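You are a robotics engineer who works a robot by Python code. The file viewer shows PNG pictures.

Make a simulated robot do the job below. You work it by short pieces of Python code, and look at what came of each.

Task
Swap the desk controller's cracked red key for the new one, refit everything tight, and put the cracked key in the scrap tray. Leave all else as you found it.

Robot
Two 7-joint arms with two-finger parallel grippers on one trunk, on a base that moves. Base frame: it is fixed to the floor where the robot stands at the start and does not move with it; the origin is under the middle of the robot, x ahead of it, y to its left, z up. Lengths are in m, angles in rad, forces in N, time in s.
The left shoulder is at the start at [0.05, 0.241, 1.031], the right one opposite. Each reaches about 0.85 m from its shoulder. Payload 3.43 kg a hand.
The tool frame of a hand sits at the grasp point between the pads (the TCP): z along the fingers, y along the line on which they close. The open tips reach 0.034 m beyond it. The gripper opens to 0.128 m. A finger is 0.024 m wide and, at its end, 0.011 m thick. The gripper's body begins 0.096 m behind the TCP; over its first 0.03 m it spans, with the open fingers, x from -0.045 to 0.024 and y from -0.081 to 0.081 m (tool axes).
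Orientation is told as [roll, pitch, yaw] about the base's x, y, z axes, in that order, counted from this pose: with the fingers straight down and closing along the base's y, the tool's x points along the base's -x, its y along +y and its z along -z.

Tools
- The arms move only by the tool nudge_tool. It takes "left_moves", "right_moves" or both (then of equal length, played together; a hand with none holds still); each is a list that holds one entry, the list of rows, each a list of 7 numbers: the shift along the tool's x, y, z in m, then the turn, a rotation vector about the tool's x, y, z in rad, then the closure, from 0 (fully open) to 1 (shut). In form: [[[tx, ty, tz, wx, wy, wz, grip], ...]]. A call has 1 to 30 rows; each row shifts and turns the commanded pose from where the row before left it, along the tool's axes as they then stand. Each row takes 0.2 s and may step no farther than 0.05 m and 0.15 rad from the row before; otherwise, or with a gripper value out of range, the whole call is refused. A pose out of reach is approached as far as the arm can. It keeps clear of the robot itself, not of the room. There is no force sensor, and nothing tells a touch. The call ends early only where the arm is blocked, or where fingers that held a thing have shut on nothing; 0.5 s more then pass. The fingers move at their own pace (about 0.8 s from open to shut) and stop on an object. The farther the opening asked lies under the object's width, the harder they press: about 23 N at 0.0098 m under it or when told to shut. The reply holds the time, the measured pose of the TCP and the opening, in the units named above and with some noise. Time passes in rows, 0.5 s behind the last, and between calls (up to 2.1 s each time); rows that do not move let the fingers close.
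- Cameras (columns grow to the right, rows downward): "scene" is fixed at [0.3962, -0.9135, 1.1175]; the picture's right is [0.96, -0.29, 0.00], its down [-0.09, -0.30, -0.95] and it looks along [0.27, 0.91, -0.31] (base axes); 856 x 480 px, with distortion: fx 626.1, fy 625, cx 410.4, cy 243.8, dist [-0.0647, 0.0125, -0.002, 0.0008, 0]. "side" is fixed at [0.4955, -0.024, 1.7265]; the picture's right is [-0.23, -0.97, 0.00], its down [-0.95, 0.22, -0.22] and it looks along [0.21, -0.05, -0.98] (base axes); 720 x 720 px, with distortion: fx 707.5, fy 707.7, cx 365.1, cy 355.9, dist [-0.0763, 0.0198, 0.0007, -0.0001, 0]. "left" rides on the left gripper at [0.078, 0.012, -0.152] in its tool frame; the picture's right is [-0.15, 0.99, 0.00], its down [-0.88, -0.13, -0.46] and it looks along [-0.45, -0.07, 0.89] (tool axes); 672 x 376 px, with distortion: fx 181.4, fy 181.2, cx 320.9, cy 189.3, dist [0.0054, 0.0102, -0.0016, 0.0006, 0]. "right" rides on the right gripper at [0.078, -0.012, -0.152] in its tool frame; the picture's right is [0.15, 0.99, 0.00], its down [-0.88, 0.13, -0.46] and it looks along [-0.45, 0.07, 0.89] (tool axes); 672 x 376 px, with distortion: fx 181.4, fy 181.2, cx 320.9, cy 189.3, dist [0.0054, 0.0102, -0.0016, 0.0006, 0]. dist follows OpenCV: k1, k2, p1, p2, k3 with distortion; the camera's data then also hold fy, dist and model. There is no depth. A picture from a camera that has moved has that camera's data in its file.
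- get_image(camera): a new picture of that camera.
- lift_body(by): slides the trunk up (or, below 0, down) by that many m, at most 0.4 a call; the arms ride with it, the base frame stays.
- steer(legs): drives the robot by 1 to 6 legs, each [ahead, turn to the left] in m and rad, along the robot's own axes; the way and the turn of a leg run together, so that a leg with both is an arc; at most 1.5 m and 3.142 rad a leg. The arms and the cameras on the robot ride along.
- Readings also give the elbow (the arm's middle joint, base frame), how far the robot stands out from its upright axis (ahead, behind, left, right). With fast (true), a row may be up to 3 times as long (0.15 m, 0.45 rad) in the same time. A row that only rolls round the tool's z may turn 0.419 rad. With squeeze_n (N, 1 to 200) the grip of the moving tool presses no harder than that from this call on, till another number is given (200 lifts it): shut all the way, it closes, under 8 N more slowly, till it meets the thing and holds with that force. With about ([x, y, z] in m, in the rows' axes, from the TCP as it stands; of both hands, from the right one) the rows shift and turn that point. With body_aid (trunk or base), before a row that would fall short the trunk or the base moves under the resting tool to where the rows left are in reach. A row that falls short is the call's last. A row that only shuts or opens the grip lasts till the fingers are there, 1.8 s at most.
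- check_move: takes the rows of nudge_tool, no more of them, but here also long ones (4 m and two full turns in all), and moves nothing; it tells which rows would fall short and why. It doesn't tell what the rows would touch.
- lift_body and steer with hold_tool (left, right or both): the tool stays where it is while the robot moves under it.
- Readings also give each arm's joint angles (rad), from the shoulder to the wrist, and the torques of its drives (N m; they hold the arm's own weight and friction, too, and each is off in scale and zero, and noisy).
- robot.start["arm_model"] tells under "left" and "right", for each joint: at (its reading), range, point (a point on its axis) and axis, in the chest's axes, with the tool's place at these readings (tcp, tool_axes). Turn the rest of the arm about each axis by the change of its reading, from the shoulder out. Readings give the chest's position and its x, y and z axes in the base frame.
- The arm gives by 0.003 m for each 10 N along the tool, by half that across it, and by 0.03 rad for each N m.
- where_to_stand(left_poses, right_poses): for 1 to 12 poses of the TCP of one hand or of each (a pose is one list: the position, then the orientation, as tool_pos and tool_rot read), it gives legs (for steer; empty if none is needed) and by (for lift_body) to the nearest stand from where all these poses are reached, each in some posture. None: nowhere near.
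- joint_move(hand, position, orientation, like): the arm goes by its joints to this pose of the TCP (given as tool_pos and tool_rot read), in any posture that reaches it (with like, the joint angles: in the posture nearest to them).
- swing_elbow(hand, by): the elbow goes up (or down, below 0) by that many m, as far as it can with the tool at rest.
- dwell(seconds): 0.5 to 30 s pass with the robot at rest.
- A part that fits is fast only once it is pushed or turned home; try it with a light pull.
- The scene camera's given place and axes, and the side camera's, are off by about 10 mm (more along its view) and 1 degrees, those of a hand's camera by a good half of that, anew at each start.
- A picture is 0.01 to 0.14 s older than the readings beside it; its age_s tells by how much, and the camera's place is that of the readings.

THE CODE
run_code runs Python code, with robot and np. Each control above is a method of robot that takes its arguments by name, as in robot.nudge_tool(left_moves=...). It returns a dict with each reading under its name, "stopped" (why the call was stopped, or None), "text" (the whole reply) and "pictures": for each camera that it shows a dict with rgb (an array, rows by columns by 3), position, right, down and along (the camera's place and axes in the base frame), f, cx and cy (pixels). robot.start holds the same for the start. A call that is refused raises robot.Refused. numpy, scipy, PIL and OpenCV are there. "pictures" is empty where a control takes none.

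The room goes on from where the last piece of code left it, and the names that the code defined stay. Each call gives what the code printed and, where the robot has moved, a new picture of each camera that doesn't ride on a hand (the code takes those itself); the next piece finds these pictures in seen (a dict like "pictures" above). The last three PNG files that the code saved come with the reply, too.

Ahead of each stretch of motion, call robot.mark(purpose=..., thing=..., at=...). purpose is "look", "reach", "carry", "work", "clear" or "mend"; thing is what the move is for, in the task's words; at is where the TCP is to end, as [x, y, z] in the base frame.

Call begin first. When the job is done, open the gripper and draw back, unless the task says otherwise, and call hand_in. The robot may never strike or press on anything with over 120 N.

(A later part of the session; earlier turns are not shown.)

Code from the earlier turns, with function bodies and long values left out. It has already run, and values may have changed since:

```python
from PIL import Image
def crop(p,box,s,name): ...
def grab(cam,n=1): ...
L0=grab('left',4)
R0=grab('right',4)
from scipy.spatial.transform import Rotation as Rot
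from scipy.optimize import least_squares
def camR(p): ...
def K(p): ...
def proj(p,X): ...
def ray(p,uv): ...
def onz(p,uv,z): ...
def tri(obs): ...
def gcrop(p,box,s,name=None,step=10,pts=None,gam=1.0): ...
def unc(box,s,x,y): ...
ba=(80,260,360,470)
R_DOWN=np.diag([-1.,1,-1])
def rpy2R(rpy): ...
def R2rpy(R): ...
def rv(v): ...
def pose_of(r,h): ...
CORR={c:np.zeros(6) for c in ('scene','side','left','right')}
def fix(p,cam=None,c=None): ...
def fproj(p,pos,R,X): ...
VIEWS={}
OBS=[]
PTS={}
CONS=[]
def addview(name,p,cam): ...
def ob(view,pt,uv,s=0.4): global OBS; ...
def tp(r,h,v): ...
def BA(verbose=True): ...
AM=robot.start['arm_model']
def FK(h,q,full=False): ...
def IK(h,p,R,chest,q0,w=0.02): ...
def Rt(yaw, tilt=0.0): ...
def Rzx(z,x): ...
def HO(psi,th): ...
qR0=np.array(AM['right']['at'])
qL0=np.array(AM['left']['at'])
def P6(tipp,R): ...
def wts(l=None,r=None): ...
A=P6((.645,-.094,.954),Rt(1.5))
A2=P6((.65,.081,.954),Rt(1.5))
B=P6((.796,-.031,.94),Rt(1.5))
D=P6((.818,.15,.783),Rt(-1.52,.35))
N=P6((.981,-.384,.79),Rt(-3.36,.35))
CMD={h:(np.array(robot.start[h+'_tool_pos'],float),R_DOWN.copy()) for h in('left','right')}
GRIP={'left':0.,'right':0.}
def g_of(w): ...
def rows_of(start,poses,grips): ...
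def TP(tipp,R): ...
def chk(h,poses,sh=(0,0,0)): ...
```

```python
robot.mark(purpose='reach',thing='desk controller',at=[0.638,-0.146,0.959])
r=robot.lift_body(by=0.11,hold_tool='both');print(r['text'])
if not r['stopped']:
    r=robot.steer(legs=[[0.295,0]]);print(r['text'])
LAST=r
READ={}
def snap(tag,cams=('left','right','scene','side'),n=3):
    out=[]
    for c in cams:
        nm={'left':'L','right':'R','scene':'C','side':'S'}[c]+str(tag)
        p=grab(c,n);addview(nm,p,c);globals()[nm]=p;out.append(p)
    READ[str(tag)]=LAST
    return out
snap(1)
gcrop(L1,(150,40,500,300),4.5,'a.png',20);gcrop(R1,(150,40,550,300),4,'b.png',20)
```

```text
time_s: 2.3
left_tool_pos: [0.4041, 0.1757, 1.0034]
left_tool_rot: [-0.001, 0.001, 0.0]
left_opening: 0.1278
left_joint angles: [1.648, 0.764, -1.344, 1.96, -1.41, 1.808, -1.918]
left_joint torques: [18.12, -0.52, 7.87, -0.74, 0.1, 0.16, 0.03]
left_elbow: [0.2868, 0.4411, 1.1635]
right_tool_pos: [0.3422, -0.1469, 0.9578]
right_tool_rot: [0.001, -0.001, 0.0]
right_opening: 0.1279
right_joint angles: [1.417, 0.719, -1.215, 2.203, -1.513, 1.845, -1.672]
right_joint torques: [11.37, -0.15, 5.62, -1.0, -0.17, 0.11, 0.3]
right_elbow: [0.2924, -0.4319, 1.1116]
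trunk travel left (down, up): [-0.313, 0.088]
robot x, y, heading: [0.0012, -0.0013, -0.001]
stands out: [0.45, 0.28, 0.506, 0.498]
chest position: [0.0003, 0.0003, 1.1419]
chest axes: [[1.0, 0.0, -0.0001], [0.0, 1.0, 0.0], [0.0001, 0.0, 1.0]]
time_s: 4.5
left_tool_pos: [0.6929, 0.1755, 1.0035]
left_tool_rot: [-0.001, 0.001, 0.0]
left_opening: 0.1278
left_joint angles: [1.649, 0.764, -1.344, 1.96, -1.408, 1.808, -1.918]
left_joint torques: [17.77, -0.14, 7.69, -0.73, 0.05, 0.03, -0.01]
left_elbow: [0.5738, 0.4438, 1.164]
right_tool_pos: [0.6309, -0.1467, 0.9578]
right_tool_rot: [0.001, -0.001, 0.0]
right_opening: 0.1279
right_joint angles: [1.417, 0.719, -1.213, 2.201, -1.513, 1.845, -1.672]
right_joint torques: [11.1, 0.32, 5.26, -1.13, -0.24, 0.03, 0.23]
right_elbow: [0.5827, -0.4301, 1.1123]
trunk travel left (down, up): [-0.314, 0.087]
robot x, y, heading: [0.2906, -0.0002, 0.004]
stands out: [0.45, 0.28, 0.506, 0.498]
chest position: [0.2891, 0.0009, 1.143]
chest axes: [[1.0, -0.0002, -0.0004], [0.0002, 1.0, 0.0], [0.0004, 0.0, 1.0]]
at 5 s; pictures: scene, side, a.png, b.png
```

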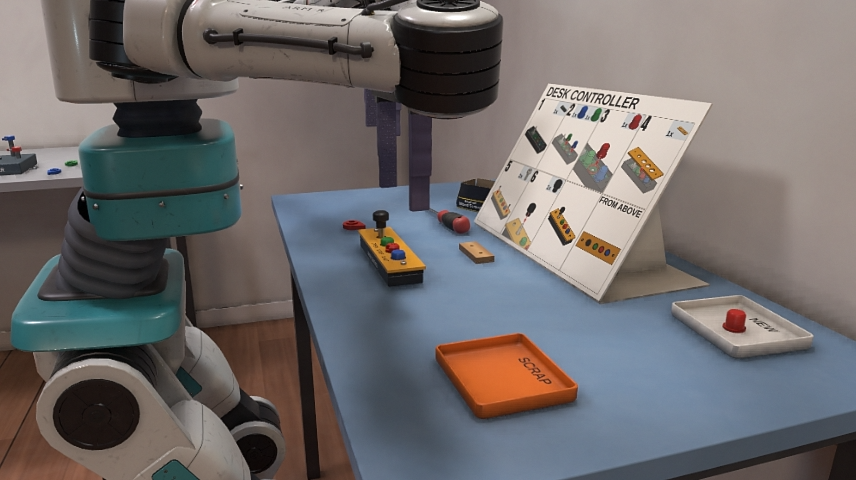

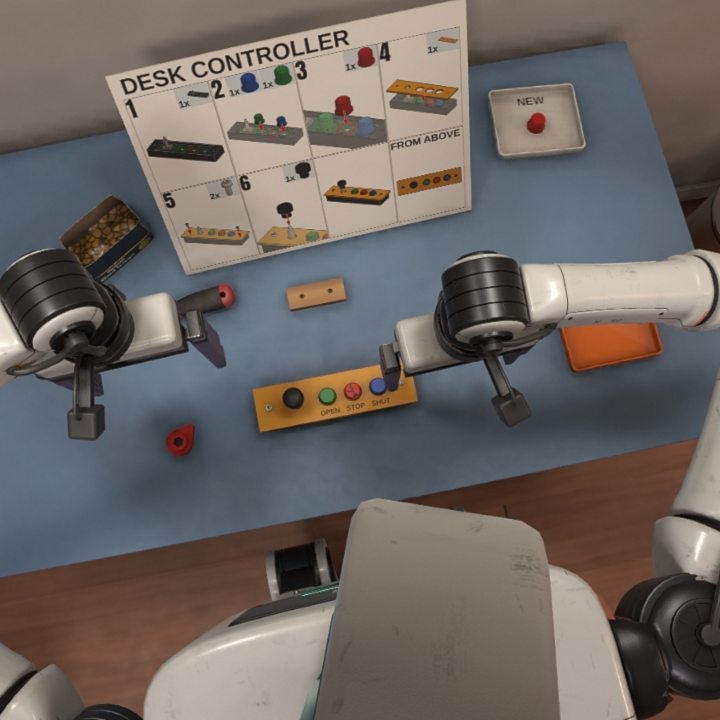

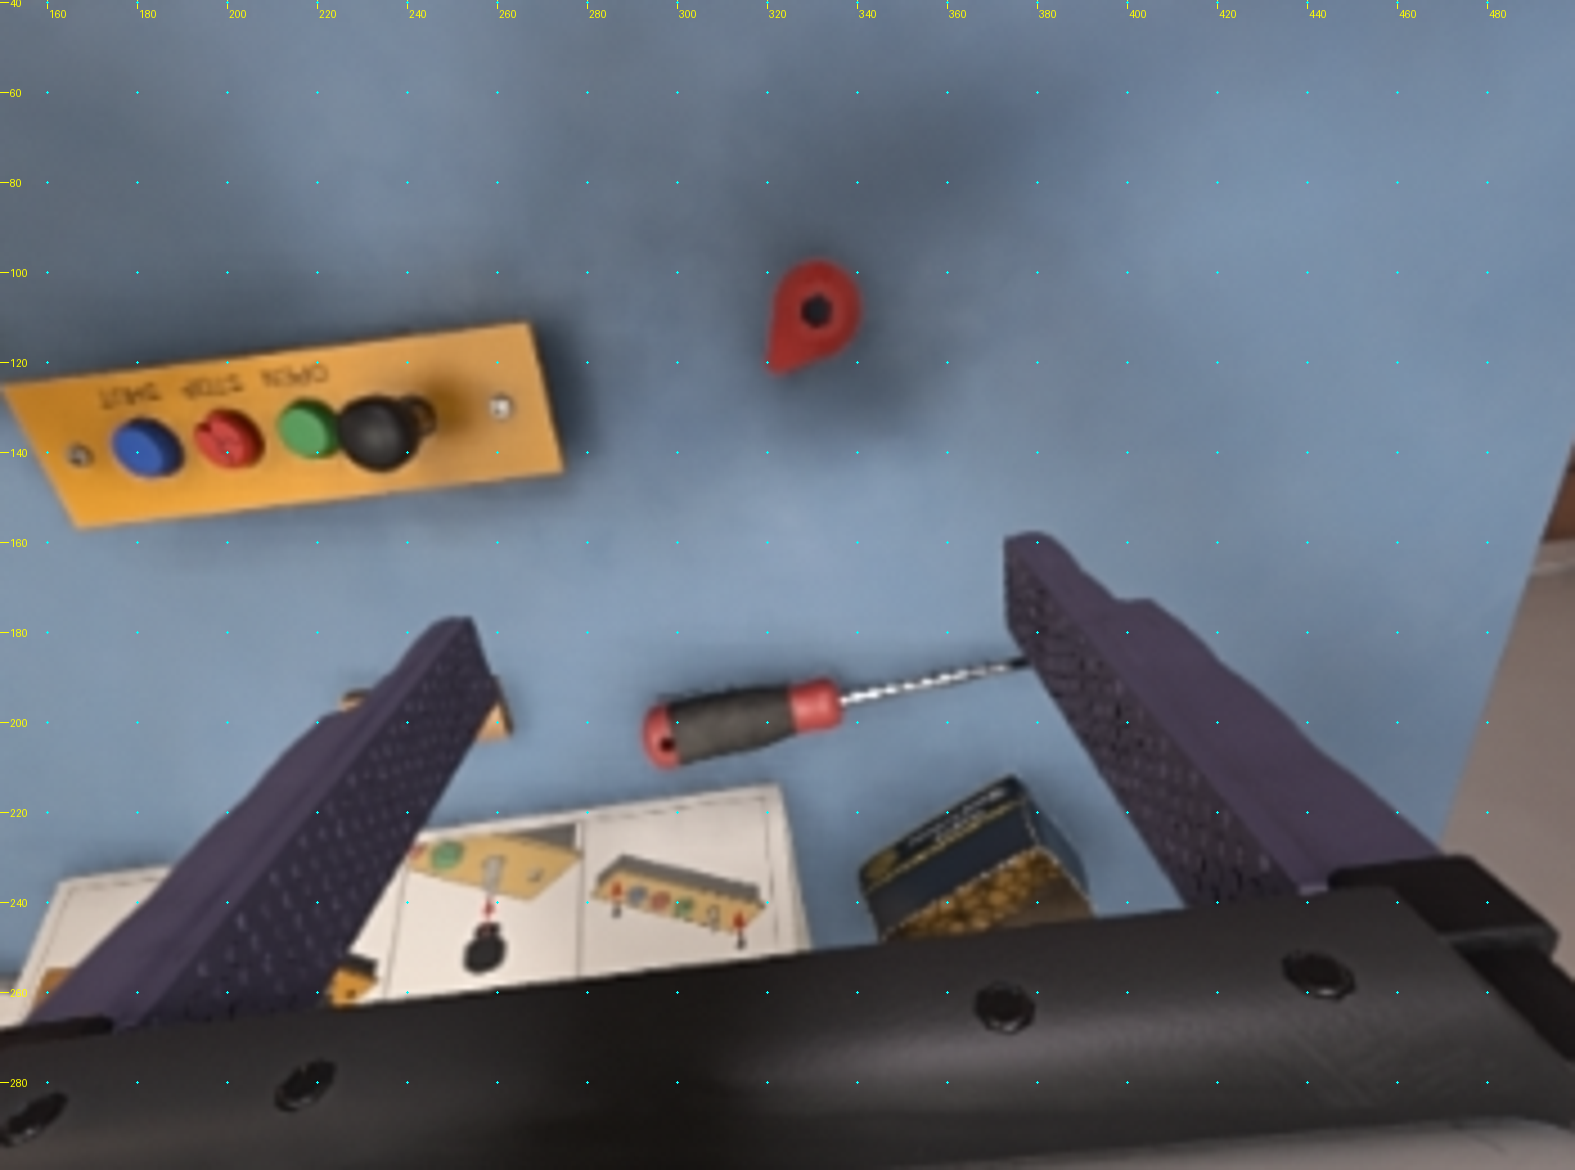

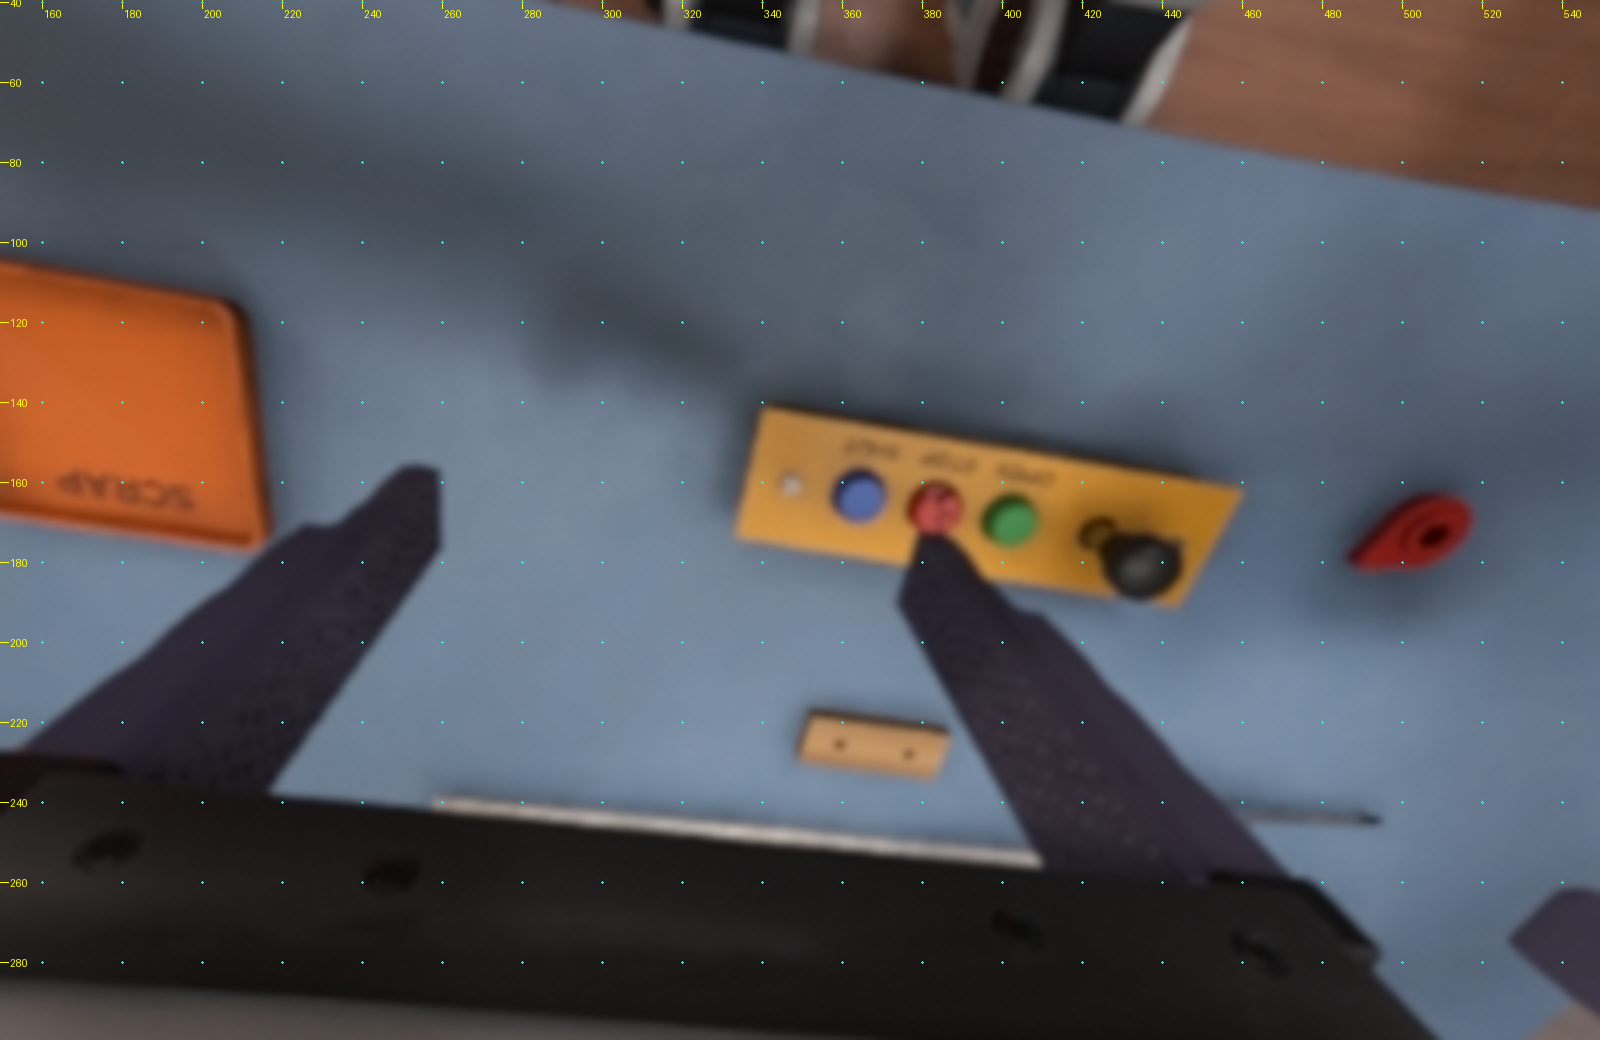

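```python
for v,h,r_ in((L0,'left',robot.start),(L1,'left',LAST),(R0,'right',robot.start),(R1,'right',LAST)):
    p,R=pose_of(r_,h);print(R.T@(v['position']-p),(camR(v)@R).ravel())
b=(150,40)
for k,xy in dict(plNL=(528,322),plFL=(564,471),plFR=(78,528),plNR=(0,385),scL=(500,408),scR=(77,456),green=(303,429),blue=(140,448),cam=(816,311),manL=(779,784),manR=(60,881),dhole=(667,744)).items(): ob('L1',k,unc(b,4.5,*xy),.4)
for k,xy in dict(plNL=(1245,490),plFL=(1178,607),plFR=(734,538),plNR=(763,408),scR=(791,486),green=(1014,526),blue=(861,500),cam=(1435,537),hR=(840,744),hL=(909,754),tip=(1382,820)).items(): ob('R1',k,unc(b,4,*xy),.5)
ob('S0','dhole',unc(ba,5,712,172));ob('C0','dhole',(459,216.8))
BA()
def fingers(p,R,w,th=.009):
    return np.array([p+R@np.array([x,s*(w/2+t),.034]) for s in(-1,1) for t in(0,th) for x in(.012,-.012)])
def cat(ims,name,ax=0):
    if ax==0:
        im=Image.new('RGB',(sum(i.width for i in ims),max(i.height for i in ims)));x=0
        for i in ims: im.paste(i,(x,0));x+=i.width
    else:
        im=Image.new('RGB',(max(i.width for i in ims),sum(i.height for i in ims)));x=0
        for i in ims: im.paste(i,(0,x));x+=i.height
    if name: im.save(name)
    return im
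F=np.vstack([fingers(*pose_of(LAST,h),.128) for h in('left','right')])
gcrop(C1,(355,110,445,220),11,'a.png',10,proj(fix(C1),F))
cat([gcrop(S1,(180,330,240,380),10,None,10,proj(fix(S1),F)),gcrop(S1,(370,350,420,400),10,None,10,proj(fix(S1),F)),gcrop(S1,(490,330,540,380),10,None,10,proj(fix(S1),F))],'b.png')
```

```text
[ 0.0778  0.0115 -0.1523] [-0.1439  0.9896 -0.0011 -0.8797 -0.1284 -0.4579 -0.4533 -0.0649  0.889 ]
[ 0.0771  0.0102 -0.1511] [-0.1447  0.9895 -0.0012 -0.8807 -0.1293 -0.4556 -0.451  -0.0649  0.8902]
[ 0.0761 -0.0108 -0.152 ] [ 0.1461  0.9893  0.0007 -0.8815  0.1305 -0.4538 -0.449   0.0657  0.8911]
[ 0.0761 -0.0109 -0.1534] [ 0.1474  0.9891  0.0002 -0.8814  0.1315 -0.4536 -0.4487  0.0667  0.8912]
C0 rms 0.28 []
L0 rms 0.33 []
L1 rms 0.20 []
R0 rms 0.50 []
R1 rms 0.20 []
S0 rms 0.31 []
scene [ 0.0029 -0.002  -0.0125  0.0035 -0.0129 -0.0208] +- [0.0026 0.0018 0.0032 0.0022 0.0025 0.0033]
side [-0.0064  0.0046 -0.0046  0.0017  0.0045  0.0025] +- [0.0036 0.0042 0.0019 0.0047 0.004  0.0021]
left [ 0.0068 -0.0032  0.0021  0.0017 -0.0012 -0.0061] +- [0.0009 0.001  0.0012 0.0033 0.0026 0.0022]
right [ 0.0016 -0.0005  0.0026  0.0055 -0.0015 -0.0088] +- [0.001  0.0012 0.0013 0.0046 0.0031 0.0026]
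blue [ 0.6471 -0.0655  0.8176] +- [0.9 0.7 1.4]
cam [0.6375 0.2096 0.7922] +- [1.  1.  1.5]
dhole [0.8198 0.112  0.8079] +- [1.4 1.  2. ]
green [0.6492 0.0019 0.818 ] +- [0.8 0.7 1.4]
hL [0.7995 0.0072 0.7872] +- [1.3 1.  1.9]
hR [ 0.7984 -0.0328  0.7872] +- [1.3 1.  1.9]
knob [0.6507 0.0436 0.8517] +- [1.1 1.1 1.7]
manL [0.8695 0.1602 0.7817] +- [1.7 1.3 2.1]
manR [ 0.8732 -0.2588  0.7818] +- [1.7 1.5 2.1]
manTL [1.0214 0.1637 1.0392] +- [2.6 1.8 2.9]
new [ 0.9833 -0.388   0.8011] +- [2.3 1.8 2.5]
plFL [0.6815 0.0967 0.8083] +- [0.9 0.8 1.3]
plFR [ 0.6749 -0.1147  0.8083] +- [0.9 0.8 1.3]
plNL [0.6236 0.0988 0.8083] +- [0.8 0.8 1.3]
plNR [ 0.6169 -0.1128  0.8082] +- [0.8 0.8 1.3]
scL [0.652  0.0798 0.8117] +- [0.9 0.8 1.3]
scR [ 0.6464 -0.0956  0.8118] +- [0.9 0.8 1.3]
scrapFR [ 0.7152 -0.4611  0.7943] +- [1.8 2.1 1.8]
scrapNL [ 0.6094 -0.3282  0.7943] +- [1.5 1.8 1.8]
tNL [0.5193 0.5454 0.7758] +- [2.1 3.9 2.9]
tNR [ 0.4848 -0.551   0.7758] +- [2.7 5.4 2.9]
tip [0.8129 0.3002 0.7829] +- [1.7 1.9 2.4]
at 5 s; pictures: a.png, b.png
```

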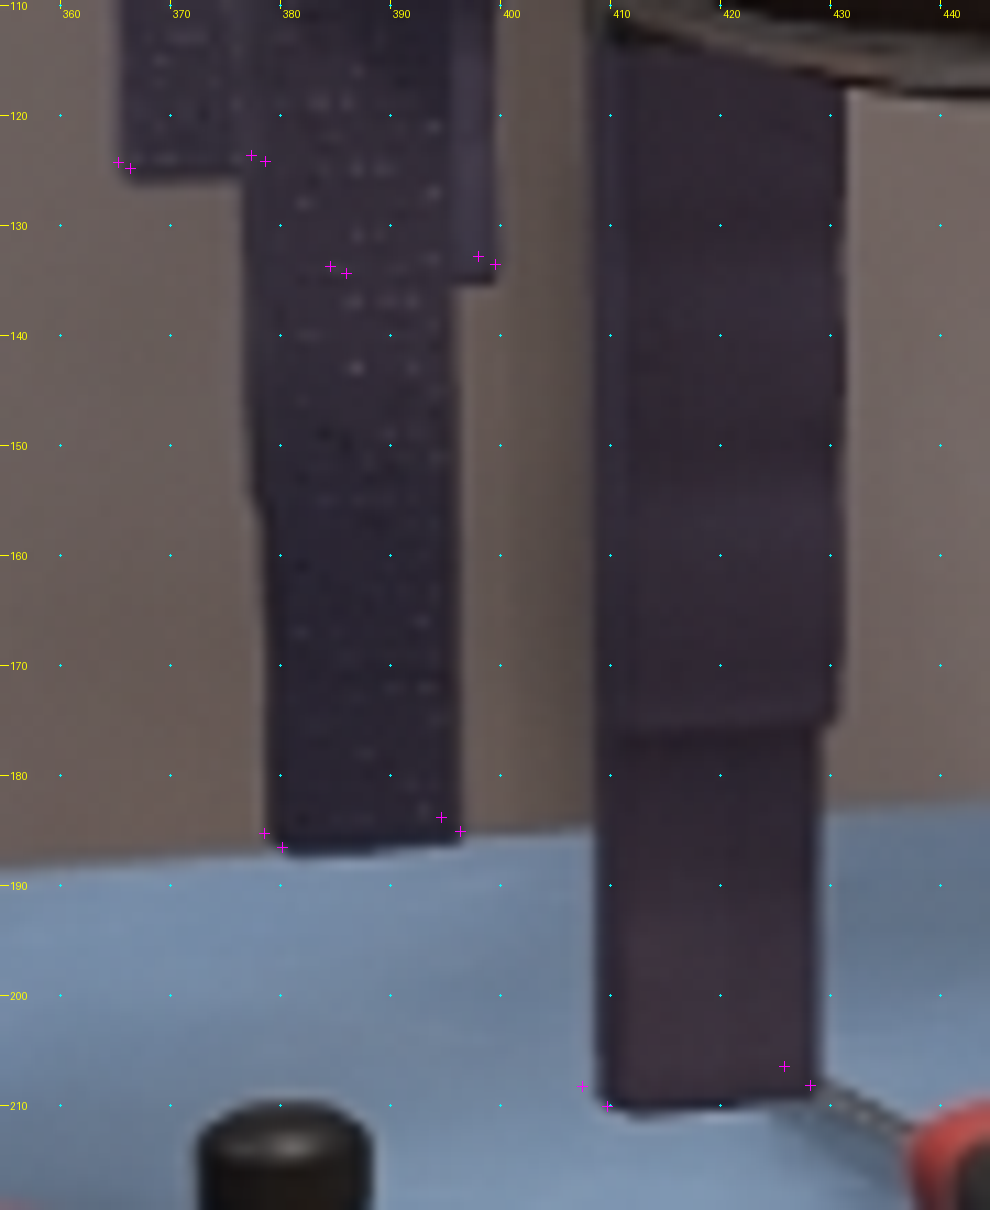

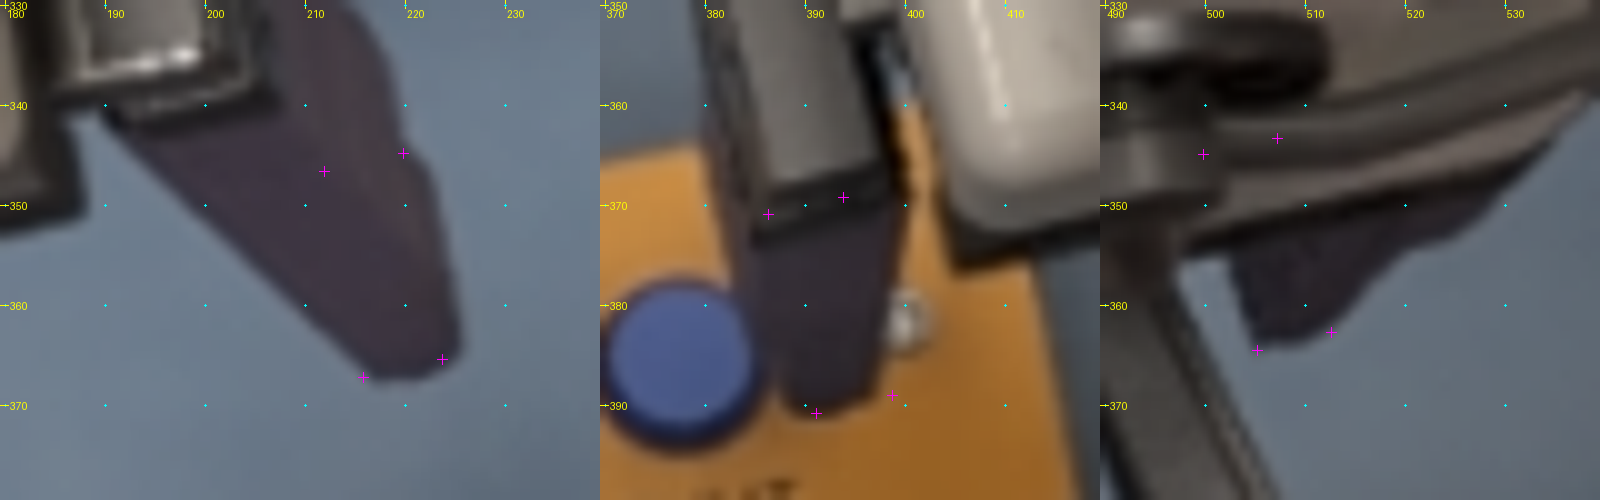

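```python
for h,q,uv in [('right',(.012,-.071,.034),(409.6,211.2)),('right',(-.012,-.072,.034),(429,209.4)),('right',(.012,.064,.034),(380.2,187.5)),('right',(-.012,.064,.034),(396.4,186.1)),('left',(-.012,-.072,.034),(399.6,135.3)),('left',(.012,.064,.034),(366.3,126.2))]: ob('C1',tp(LAST,h,q),uv,.6)
for h,q,uv in [('left',(.012,-.064,.034),(216.5,367.7)),('right',(.012,.064,.034),(397.3,389.3)),('right',(.012,-.064,.034),(504.8,364.4))]: ob('S1',tp(LAST,h,q),uv,.7)
BA(False);print({k:PTS[k] for k in('scL','scR','knob','plNL','tNL','hL')})
CMD={'left':(np.array([.693,.1753,1.0033]),R_DOWN.copy()),'right':(np.array([.631,-.1465,.9583]),R_DOWN.copy())}
def plan(start,g0,wps,n=None,win=1.6):
    # wps: (pose, grip or None, speed m/row [, rad/row]); smooth path with rounded corners
    ps=[start[0]];Rs=[start[1]];gs=[g0];T=[0]
    for w in wps:
        (p,R),g,v=w[:3];wv=w[3] if len(w)>3 else .135
        a=np.linalg.norm(Rot.from_matrix(Rs[-1].T@R).as_rotvec())
        T.append(T[-1]+max(np.linalg.norm(p-ps[-1])/v,a/wv,1e-3));ps.append(np.array(p,float));Rs.append(R);gs.append(gs[-1] if g is None else g)
    T=np.array(T);tot=T[-1]+win
    if n is None: return max(1,int(np.ceil(tot-.05)))
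    def at(t):
        t=np.clip(t,0,T[-1]);i=min(np.searchsorted(T,t,'right')-1,len(T)-2);s=(t-T[i])/(T[i+1]-T[i])
        return ps[i]+(ps[i+1]-ps[i])*s,Rs[i]@rv(Rot.from_matrix(Rs[i].T@Rs[i+1]).as_rotvec()*s),gs[i]+(gs[i+1]-gs[i])*s
    poses=[];grips=[]
    for k in range(1,n+1):
        ss=[at(t) for t in np.linspace(tot*k/n-win,tot*k/n,15)]
        poses.append((np.mean([s[0] for s in ss],0),Rot.from_matrix([s[1] for s in ss]).mean().as_matrix()));grips.append(float(np.clip(ss[-1][2],0,1)))
    poses[-1]=(ps[-1],Rs[-1]);return poses,grips
LOG=[]
def report(r,hands=('left','right')):
    print('t',r['time_s'],'stopped:',r['stopped'],'chest z',r['chest position'][2])
    for h in hands:
        p,R=pose_of(r,h)
        print(' ',h,p,'err mm',((p-CMD[h][0])*1000).round(1),'rot',(Rot.from_matrix(R@CMD[h][1].T).as_rotvec()).round(3),'open',r[h+'_opening'],'\n     q',r[h+'_joint angles'],'tau',r[h+'_joint torques'])
def play(tr,quiet=False,**kw):
    global LAST
    n=len(next(iter(tr.values()))[0]);k=int(np.ceil(n/30));cuts=np.linspace(0,n,k+1).round().astype(int)
    for a,b in zip(cuts[:-1],cuts[1:]):
        args={h+'_moves':[rows_of(CMD[h],P_[a:b],G[a:b])] for h,(P_,G) in tr.items()}
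        r=robot.nudge_tool(**args,**kw);LAST=r
        for h,(P_,G) in tr.items(): CMD[h]=P_[b-1];GRIP[h]=G[b-1]
        LOG.append(({k_:v for k_,v in r.items() if k_!='pictures'},dict(CMD)))
        if r['stopped']:
            print(r['text']);report(r);raise RuntimeError('stopped')
    if not quiet: report(r,tuple(tr))
    return r
def go(left=None,right=None,dry=False,win=1.6,quiet=False,**kw):
    W={h:w for h,w in(('left',left),('right',right)) if w}
    n=max(plan(CMD[h],GRIP[h],w,None,win) for h,w in W.items())
    tr={h:plan(CMD[h],GRIP[h],w,n,win) for h,w in W.items()}
    if dry:
        st_=int(np.ceil(n/30));idx=sorted(set(range(n-1,-1,-st_)))
        print(n,'rows:',robot.check_move(**{h+'_moves':[rows_of(CMD[h],[P_[i] for i in idx],[G[i] for i in idx])] for h,(P_,G) in tr.items()})['text']);return tr
    return play(tr,quiet,**kw)
def grip(h,g,n=1,**kw): return play({h:([CMD[h]]*n,[g]*n)},**kw)
def up(pose,dz,dx=0,dy=0): return (pose[0]+np.array([dx,dy,dz]),pose[1])
def back(pose,d): return (pose[0]-pose[1][:,2]*d,pose[1])
def mark(pu,th,pose): robot.mark(purpose=pu,thing=th,at=[float(v) for v in pose[0]])
cen=np.mean([PTS[k] for k in('plNL','plNR','plFL','plFR')],0)
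ax=PTS['plNL']+PTS['plFL']-PTS['plNR']-PTS['plFR'];ax[2]=0;ax/=np.linalg.norm(ax);YC=np.arctan2(ax[1],ax[0])-np.pi
print(cen,ax,YC)
hp=cen-ax*.07;hp[2]=.799
HOLD=TP(hp,Rt(YC,.9))
kp=PTS['knob'].copy();kp[2]=.833
KN=TP(kp,Rt(0))
Lw=[(up(KN,.05),g_of(.05),.035)];Rw=[(up(back(HOLD,.03),.03),g_of(.085),.035)]
go(Lw,Rw,dry=True)
mark('reach','desk controller and its knob',KN)
go(Lw,Rw)
snap(2)
names=['plNL','plNR','plFL','plFR','scL','scR','knob','green','blue','hL','hR','cam','dhole','manL','manR']
X=np.array([PTS[k] for k in names])
gcrop(L2,(150,100,470,270),5,'a.png',20,proj(fix(L2),X));gcrop(R2,(200,0,520,260),5,'b.png',20,proj(fix(R2),X))
```

```text
C0 rms 0.27 []
C1 rms 0.32 []
L0 rms 0.44 []
L1 rms 0.20 []
R0 rms 0.56 []
R1 rms 0.19 []
S0 rms 0.32 []
S1 rms 0.56 []
{'scL': array([0.6523, 0.0795, 0.8138]), 'scR': array([ 0.6466, -0.0957,  0.8138]), 'knob': array([0.6509, 0.0434, 0.8537]), 'plNL': array([0.624 , 0.0985, 0.8103]), 'tNL': array([0.52  , 0.5449, 0.7777]), 'hL': array([0.7996, 0.0068, 0.79  ])}
[ 0.6494 -0.0082  0.8102] [0.0327 0.9995 0.    ] -1.603489005638401
15 rows: every row is in reach
t 7.9 stopped: None chest z 1.1424
  left [0.6507 0.043  0.9169] err mm [-0.2 -0.4 -0.1] rot [ 0.002 -0.002  0.003] open 0.0511 
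     q [1.539, 0.396, -1.508, 1.977, -1.583, 1.63, -1.559] tau [17.65, 0.16, 7.83, 0.17, 0.02, -0.05, 0.02]
  right [ 0.6458 -0.1283  0.8694] err mm [ 0.3 -0.1  0.6] rot [-0.001  0.003 -0.006] open 0.0861 
     q [0.89, 1.234, -1.255, 2.115, -1.173, 0.773, -1.037] tau [7.63, 3.87, 5.59, 1.57, 0.3, -0.41, 0.23]
at 8 s; pictures: scene, side, a.png, b.png
```

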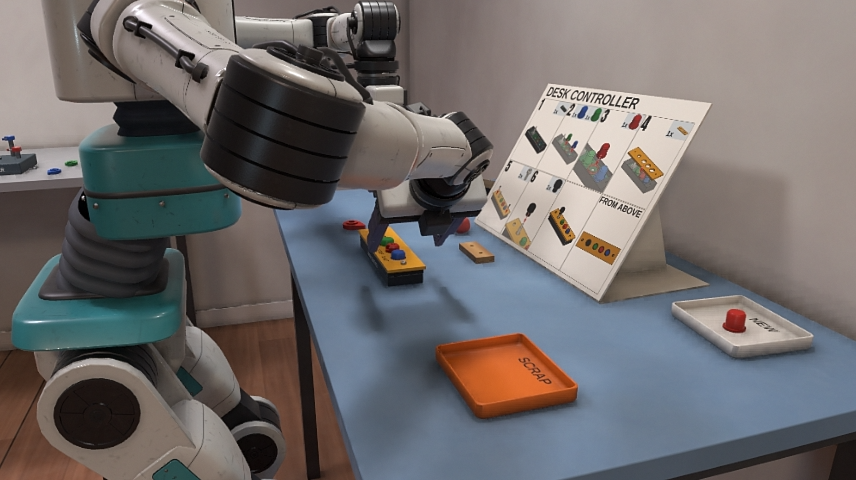

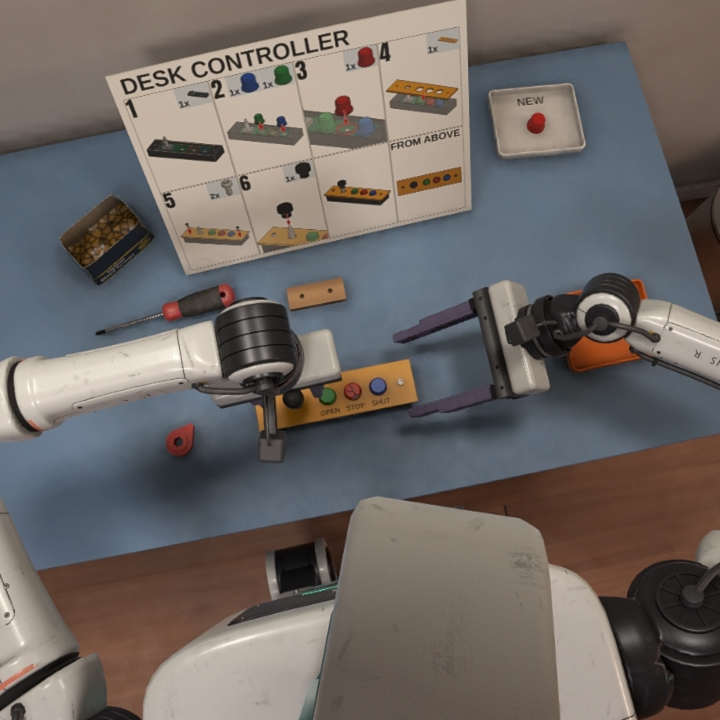

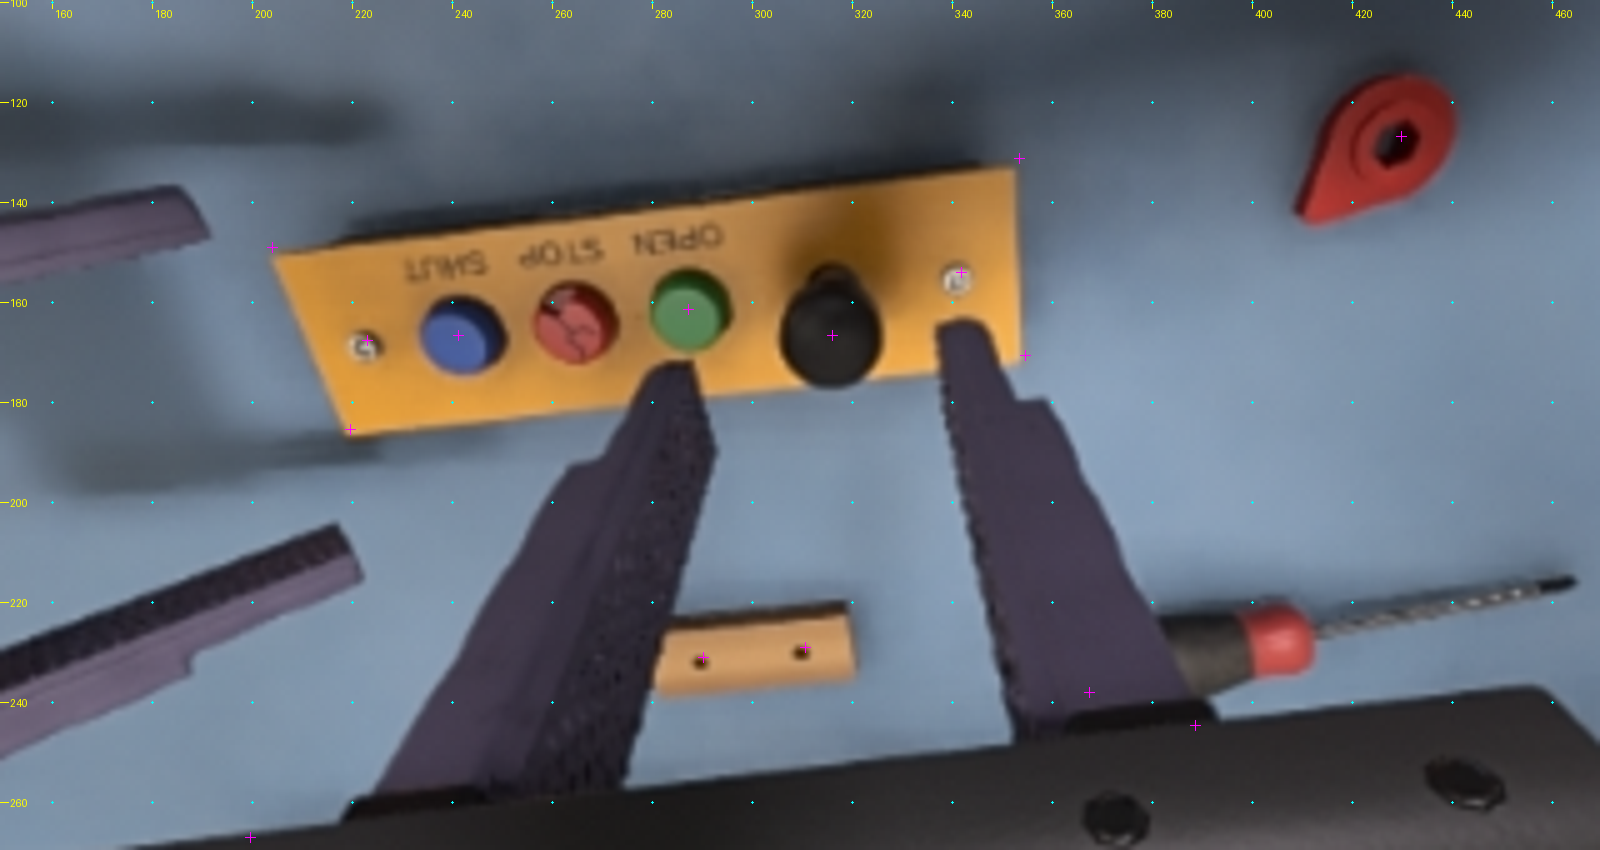

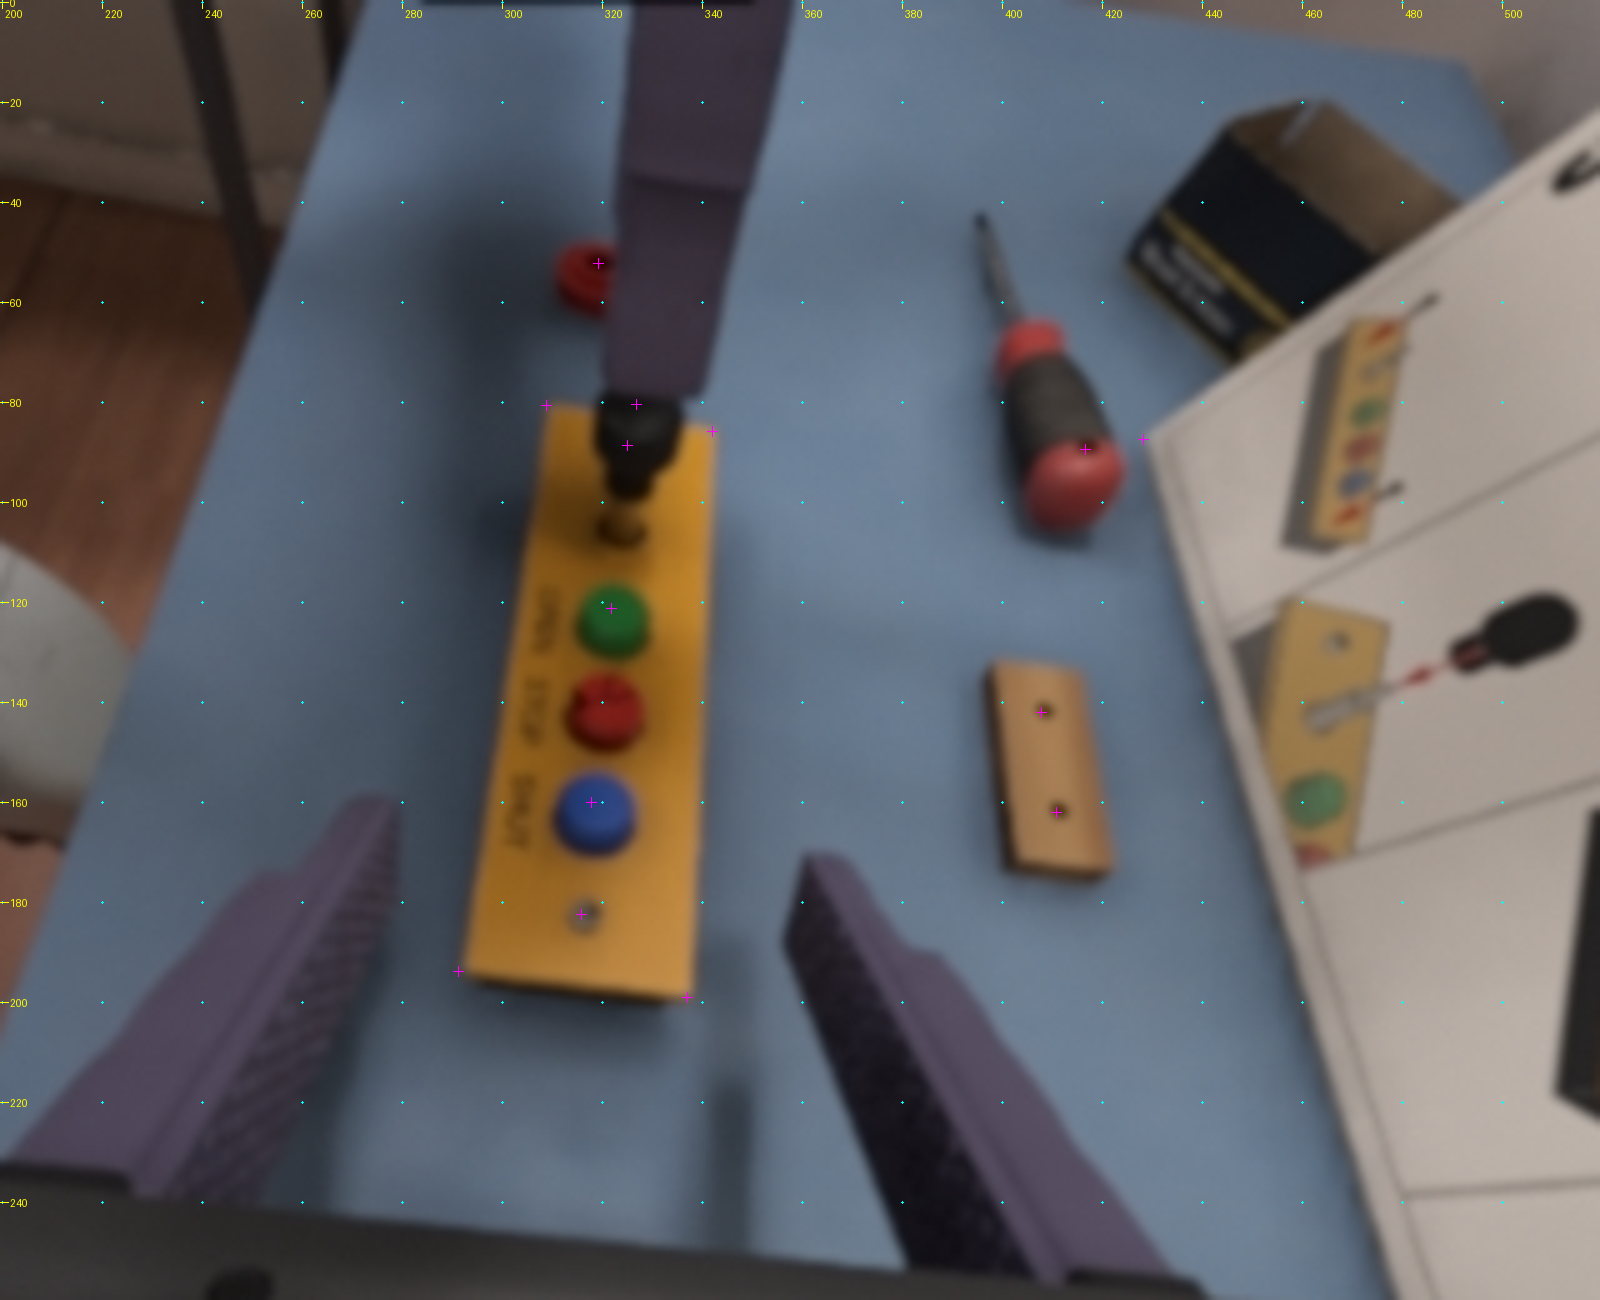

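```python
READ['0']=robot.start
CM={'0':None,'1':None,'2':dict(CMD)}
HN={'left':'L','right':'R'}
def nominal():
    global NOM
    NOM={}
    for h in HN:
        ts=[];Rs=[]
        for t,r_ in READ.items():
            v=VIEWS.get(HN[h]+t)
            if v is None: continue
            p,R=pose_of(r_,h);ts.append(R.T@(v['position']-p));Rs.append(camR(v)@R)
        NOM[h]=(np.mean(ts+[np.array([.0778,.0116*(1 if h=='left' else -1),-.152])]*6,0),Rot.from_matrix(Rs).mean().as_matrix())
def fused(t,h):
    p,R=pose_of(READ[t],h);v=VIEWS.get(HN[h]+t);ps=[p];Rs=[R]
    if v is not None:
        R2=camR(v).T@NOM[h][1];Rs.append(R2);ps.append(v['position']-R2@NOM[h][0])
    if CM.get(t) and np.linalg.norm(CM[t][h][0]-np.mean(ps,0))<.0015: ps.append(CM[t][h][0])
    return np.mean(ps,0),Rot.from_matrix(Rs).mean().as_matrix()
TPOSE={}
def tool(t,h): return TPOSE.get((str(t),h)) or fused(str(t),h)
def campose(v,C,T):
    p=VIEWS[v];c=C[p['cam']]
    if p['cam'] in HN:
        tp_,TR=T(v[1:],p['cam']);t0,M=NOM[p['cam']]
        return tp_+TR@(t0+M.T@c[:3]),rv(c[3:])@M@TR.T
    if '_R' not in p: p['_R']=camR(p)
    return p['position']+p['_R'].T@c[:3],rv(c[3:])@p['_R']
def fix(p):
    pos,R=campose(p['name'],CORR,tool);q=dict(p);q['position']=pos;q['right'],q['down'],q['along']=R;return q
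def snap(tag,cams=('left','right','scene','side'),n=3):
    for c in cams:
        nm={'left':'L','right':'R','scene':'C','side':'S'}[c]+str(tag)
        p=grab(c,n);addview(nm,p,c);globals()[nm]=p
    READ[str(tag)]=LAST;CM[str(tag)]=dict(CMD)
def BA(verbose=True,show=None):
    nominal()
    cnt={}
    for o in OBS:
        if isinstance(o[1],str): cnt[o[1]]=cnt.get(o[1],0)+1
    names=sorted(n for n in cnt if cnt[n]>1)
    for n in names:
        if n not in PTS: PTS[n]=tri([(fix(VIEWS[o[0]]),o[2]) for o in OBS if o[1]==n])[0]
    cams=list(CORR);used=sorted({o[0] for o in OBS})
    keys=sorted({(v[1:],VIEWS[v]['cam']) for v in used if VIEWS[v]['cam'] in HN}|{(o[0][1:],o[1][0]) for o in OBS if not isinstance(o[1],str)})
    F0={k:fused(*k) for k in keys}
    x0=np.r_[np.concatenate([CORR[c] for c in cams]),np.zeros(6*len(keys)),np.concatenate([PTS[n] for n in names])]
    per={v:[o for o in OBS if o[0]==v and (not isinstance(o[1],str) or o[1] in names)] for v in used}
    sig={'scene':[.008,.008,.015]+[.012]*3,'side':[.008,.008,.015]+[.012]*3,'left':[.004,.004,.007]+[.007]*3,'right':[.004,.004,.007]+[.007]*3}
    def f(x,sh=False):
        C={c:x[6*i:6*i+6] for i,c in enumerate(cams)};D=x[24:24+6*len(keys)].reshape(-1,6);DR=Rot.from_rotvec(D[:,3:]).as_matrix()
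        T={k:(F0[k][0]+D[i,:3],DR[i]@F0[k][1]) for i,k in enumerate(keys)}
        Q=dict(zip(names,x[24+6*len(keys):].reshape(-1,3)));res=[C[c]/sig[c] for c in cams]+[(D/np.array([.00035]*3+[.0009]*3)).ravel()]
        for v in used:
            if not per[v]: continue
            X=np.array([Q[o[1]] if isinstance(o[1],str) else T[v[1:],o[1][0]][0]+T[v[1:],o[1][0]][1]@o[1][1] for o in per[v]])
            e=fproj(VIEWS[v],*campose(v,C,lambda t,h:T[t,h]),X)-np.array([o[2] for o in per[v]])
            res.append((e/np.array([o[3] for o in per[v]])[:,None]).ravel())
            if sh: print(v,'%.2f'%np.sqrt((e**2).mean()),[(o[1],ee.round(1).tolist()) for o,ee in zip(per[v],e) if np.abs(ee).max()>2*o[3]] or '',end='; ')
        for g in CONS: res.append(np.atleast_1d(g(Q)))
        return (C,T,Q) if sh else np.concatenate(res)
    s=least_squares(f,x0,x_scale=1e-3,loss='soft_l1',f_scale=2,ftol=1e-6)
    C,T,Q=f(s.x,True);print();CORR.update(C);PTS.update(Q);TPOSE.update(T)
    sd=np.sqrt(np.diag(np.linalg.inv(s.jac.T@s.jac)))
    if verbose:
        for i,c in enumerate(cams): print(c,CORR[c],'+-',sd[6*i:6*i+6])
    for n,e in zip(names,sd[24+6*len(keys):].reshape(-1,3)):
        if (show is None and verbose) or (show and n in show): print(n,PTS[n],'+-',(e*1000).round(1))
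# convert old tool observations
new=[]
for o in OBS:
    if isinstance(o[1],str): new.append(o);continue
    r_=READ[o[0][1:]]
    h=min(HN,key=lambda h:np.linalg.norm(o[1]-pose_of(r_,h)[0]));p,R=pose_of(r_,h)
    new.append((o[0],(h,tuple((R.T@(o[1]-p)).round(5).tolist())),o[2],o[3]))
OBS=new
b=(150,100)
for k,xy in dict(plNL=(1016,168),plFL=(1022,364),plFR=(347,437),plNR=(270,257),scL=(957,280),scR=(364,348),green=(687,316),blue=(454,343),cam=(1397,144),hL=(801,652.5),hR=(700.5,662.5),tip=(1578,581)).items(): ob('L2',k,unc(b,5,*xy),.35)
for q,xy in [(('left',(.012,-.0255,.034)),(693,360)),(('left',(-.012,-.0255,.034)),(718,452)),(('left',(.012,.0255,.034)),(934,324)),(('right',(.012,.043,.034)),(349,551)),(('right',(-.012,.043,.034)),(337,522))]: pass
for q,xy in [(('left',(.012,-.0255,.034)),(693,360)),(('left',(-.012,-.0255,.034)),(718,452)),(('left',(.012,.0255,.034)),(934,324))]: ob('L2',q,unc(b,5,*xy),.7)
b=(200,0)
for k,xy in dict(plNL=(548,403),plFL=(716,429),plFR=(692,997),plNR=(462,971),scR=(585,914),green=(614,610),blue=(596,803),cam=(600,263),hL=(1045,711),hR=(1060,811),tip=(980,213),manL=(1145,437),dhole=(1088,447)).items(): ob('R2',k,unc(b,5,*xy),.7 if k in('green','blue') else .45)
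for q,xy in [(('right',(.012,.043,.034)),(803,851)),(('right',(-.012,.043,.034)),(781,945))]: ob('R2',q,unc(b,5,*xy),.7)
BA()
def allf(t): return np.vstack([fingers(*tool(t,h),READ[str(t)][h+'_opening']) for h in HN])
F=allf(2)
cat([gcrop(S2,(385,320,425,430),10,None,10,proj(fix(S2),F)),gcrop(L2,(170,125,240,230),10,None,10,proj(fix(L2),F)),gcrop(R2,(300,50,350,120),10,None,10,proj(fix(R2),F),.7)],'a.png')
gcrop(C2,(355,215,455,265),14,'b.png',10,proj(fix(C2),F))
```

```text
C0 0.28 ; C1 0.29 ; L0 0.38 ; L1 0.22 ; L2 0.27 ; R0 0.61 ; R1 0.21 ; R2 0.24 ; S0 0.35 ; S1 0.33 ; 
scene [ 0.0013 -0.0028 -0.0117  0.002  -0.015  -0.0156] +- [0.0016 0.0014 0.0018 0.0015 0.0016 0.0017]
side [-0.0051  0.0069 -0.006  -0.002   0.0061  0.0018] +- [0.0027 0.0027 0.0013 0.0029 0.003  0.0015]
left [ 0.0074 -0.004   0.0012  0.0065 -0.0001 -0.0061] +- [0.0005 0.0006 0.0007 0.0021 0.0017 0.0016]
right [ 0.0014 -0.0007  0.0019  0.0118 -0.0029 -0.0095] +- [0.0006 0.0006 0.0008 0.002  0.002  0.0019]
blue [ 0.6477 -0.0657  0.8197] +- [0.4 0.4 0.7]
cam [0.6385 0.2095 0.7938] +- [0.5 0.7 0.8]
dhole [0.8203 0.1118 0.8109] +- [0.7 0.7 0.8]
green [0.6499 0.0019 0.8197] +- [0.4 0.4 0.7]
hL [0.8    0.0069 0.7903] +- [0.6 0.6 0.7]
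hR [ 0.7989 -0.033   0.7903] +- [0.6 0.5 0.7]
knob [0.6513 0.0435 0.8539] +- [0.8 1.  1.3]
manL [0.8697 0.1599 0.7853] +- [0.9 0.9 0.9]
manR [ 0.8736 -0.2588  0.7854] +- [1.  0.9 0.9]
manTL [1.0206 0.1631 1.0433] +- [1.8 1.3 2. ]
new [ 0.9833 -0.3877  0.8053] +- [1.3 1.1 1.3]
plFL [0.6824 0.0966 0.8104] +- [0.5 0.5 0.5]
plFR [ 0.6756 -0.1147  0.8105] +- [0.4 0.4 0.5]
plNL [0.6245 0.0987 0.8104] +- [0.4 0.5 0.5]
plNR [ 0.6176 -0.1128  0.8104] +- [0.4 0.4 0.5]
scL [0.6527 0.0796 0.8138] +- [0.5 0.5 0.6]
scR [ 0.6471 -0.0956  0.8138] +- [0.4 0.4 0.6]
scrapFR [ 0.7157 -0.4606  0.7968] +- [1.4 1.5 1.2]
scrapNL [ 0.61   -0.3281  0.7967] +- [1.2 1.5 1.2]
tNL [0.519  0.5426 0.7796] +- [1.7 3.  2.2]
tNR [ 0.484  -0.5476  0.7796] +- [2.3 4.2 2.2]
tip [0.8139 0.3003 0.7858] +- [1.1 1.4 1.2]
at 8 s; pictures: a.png, b.png
```

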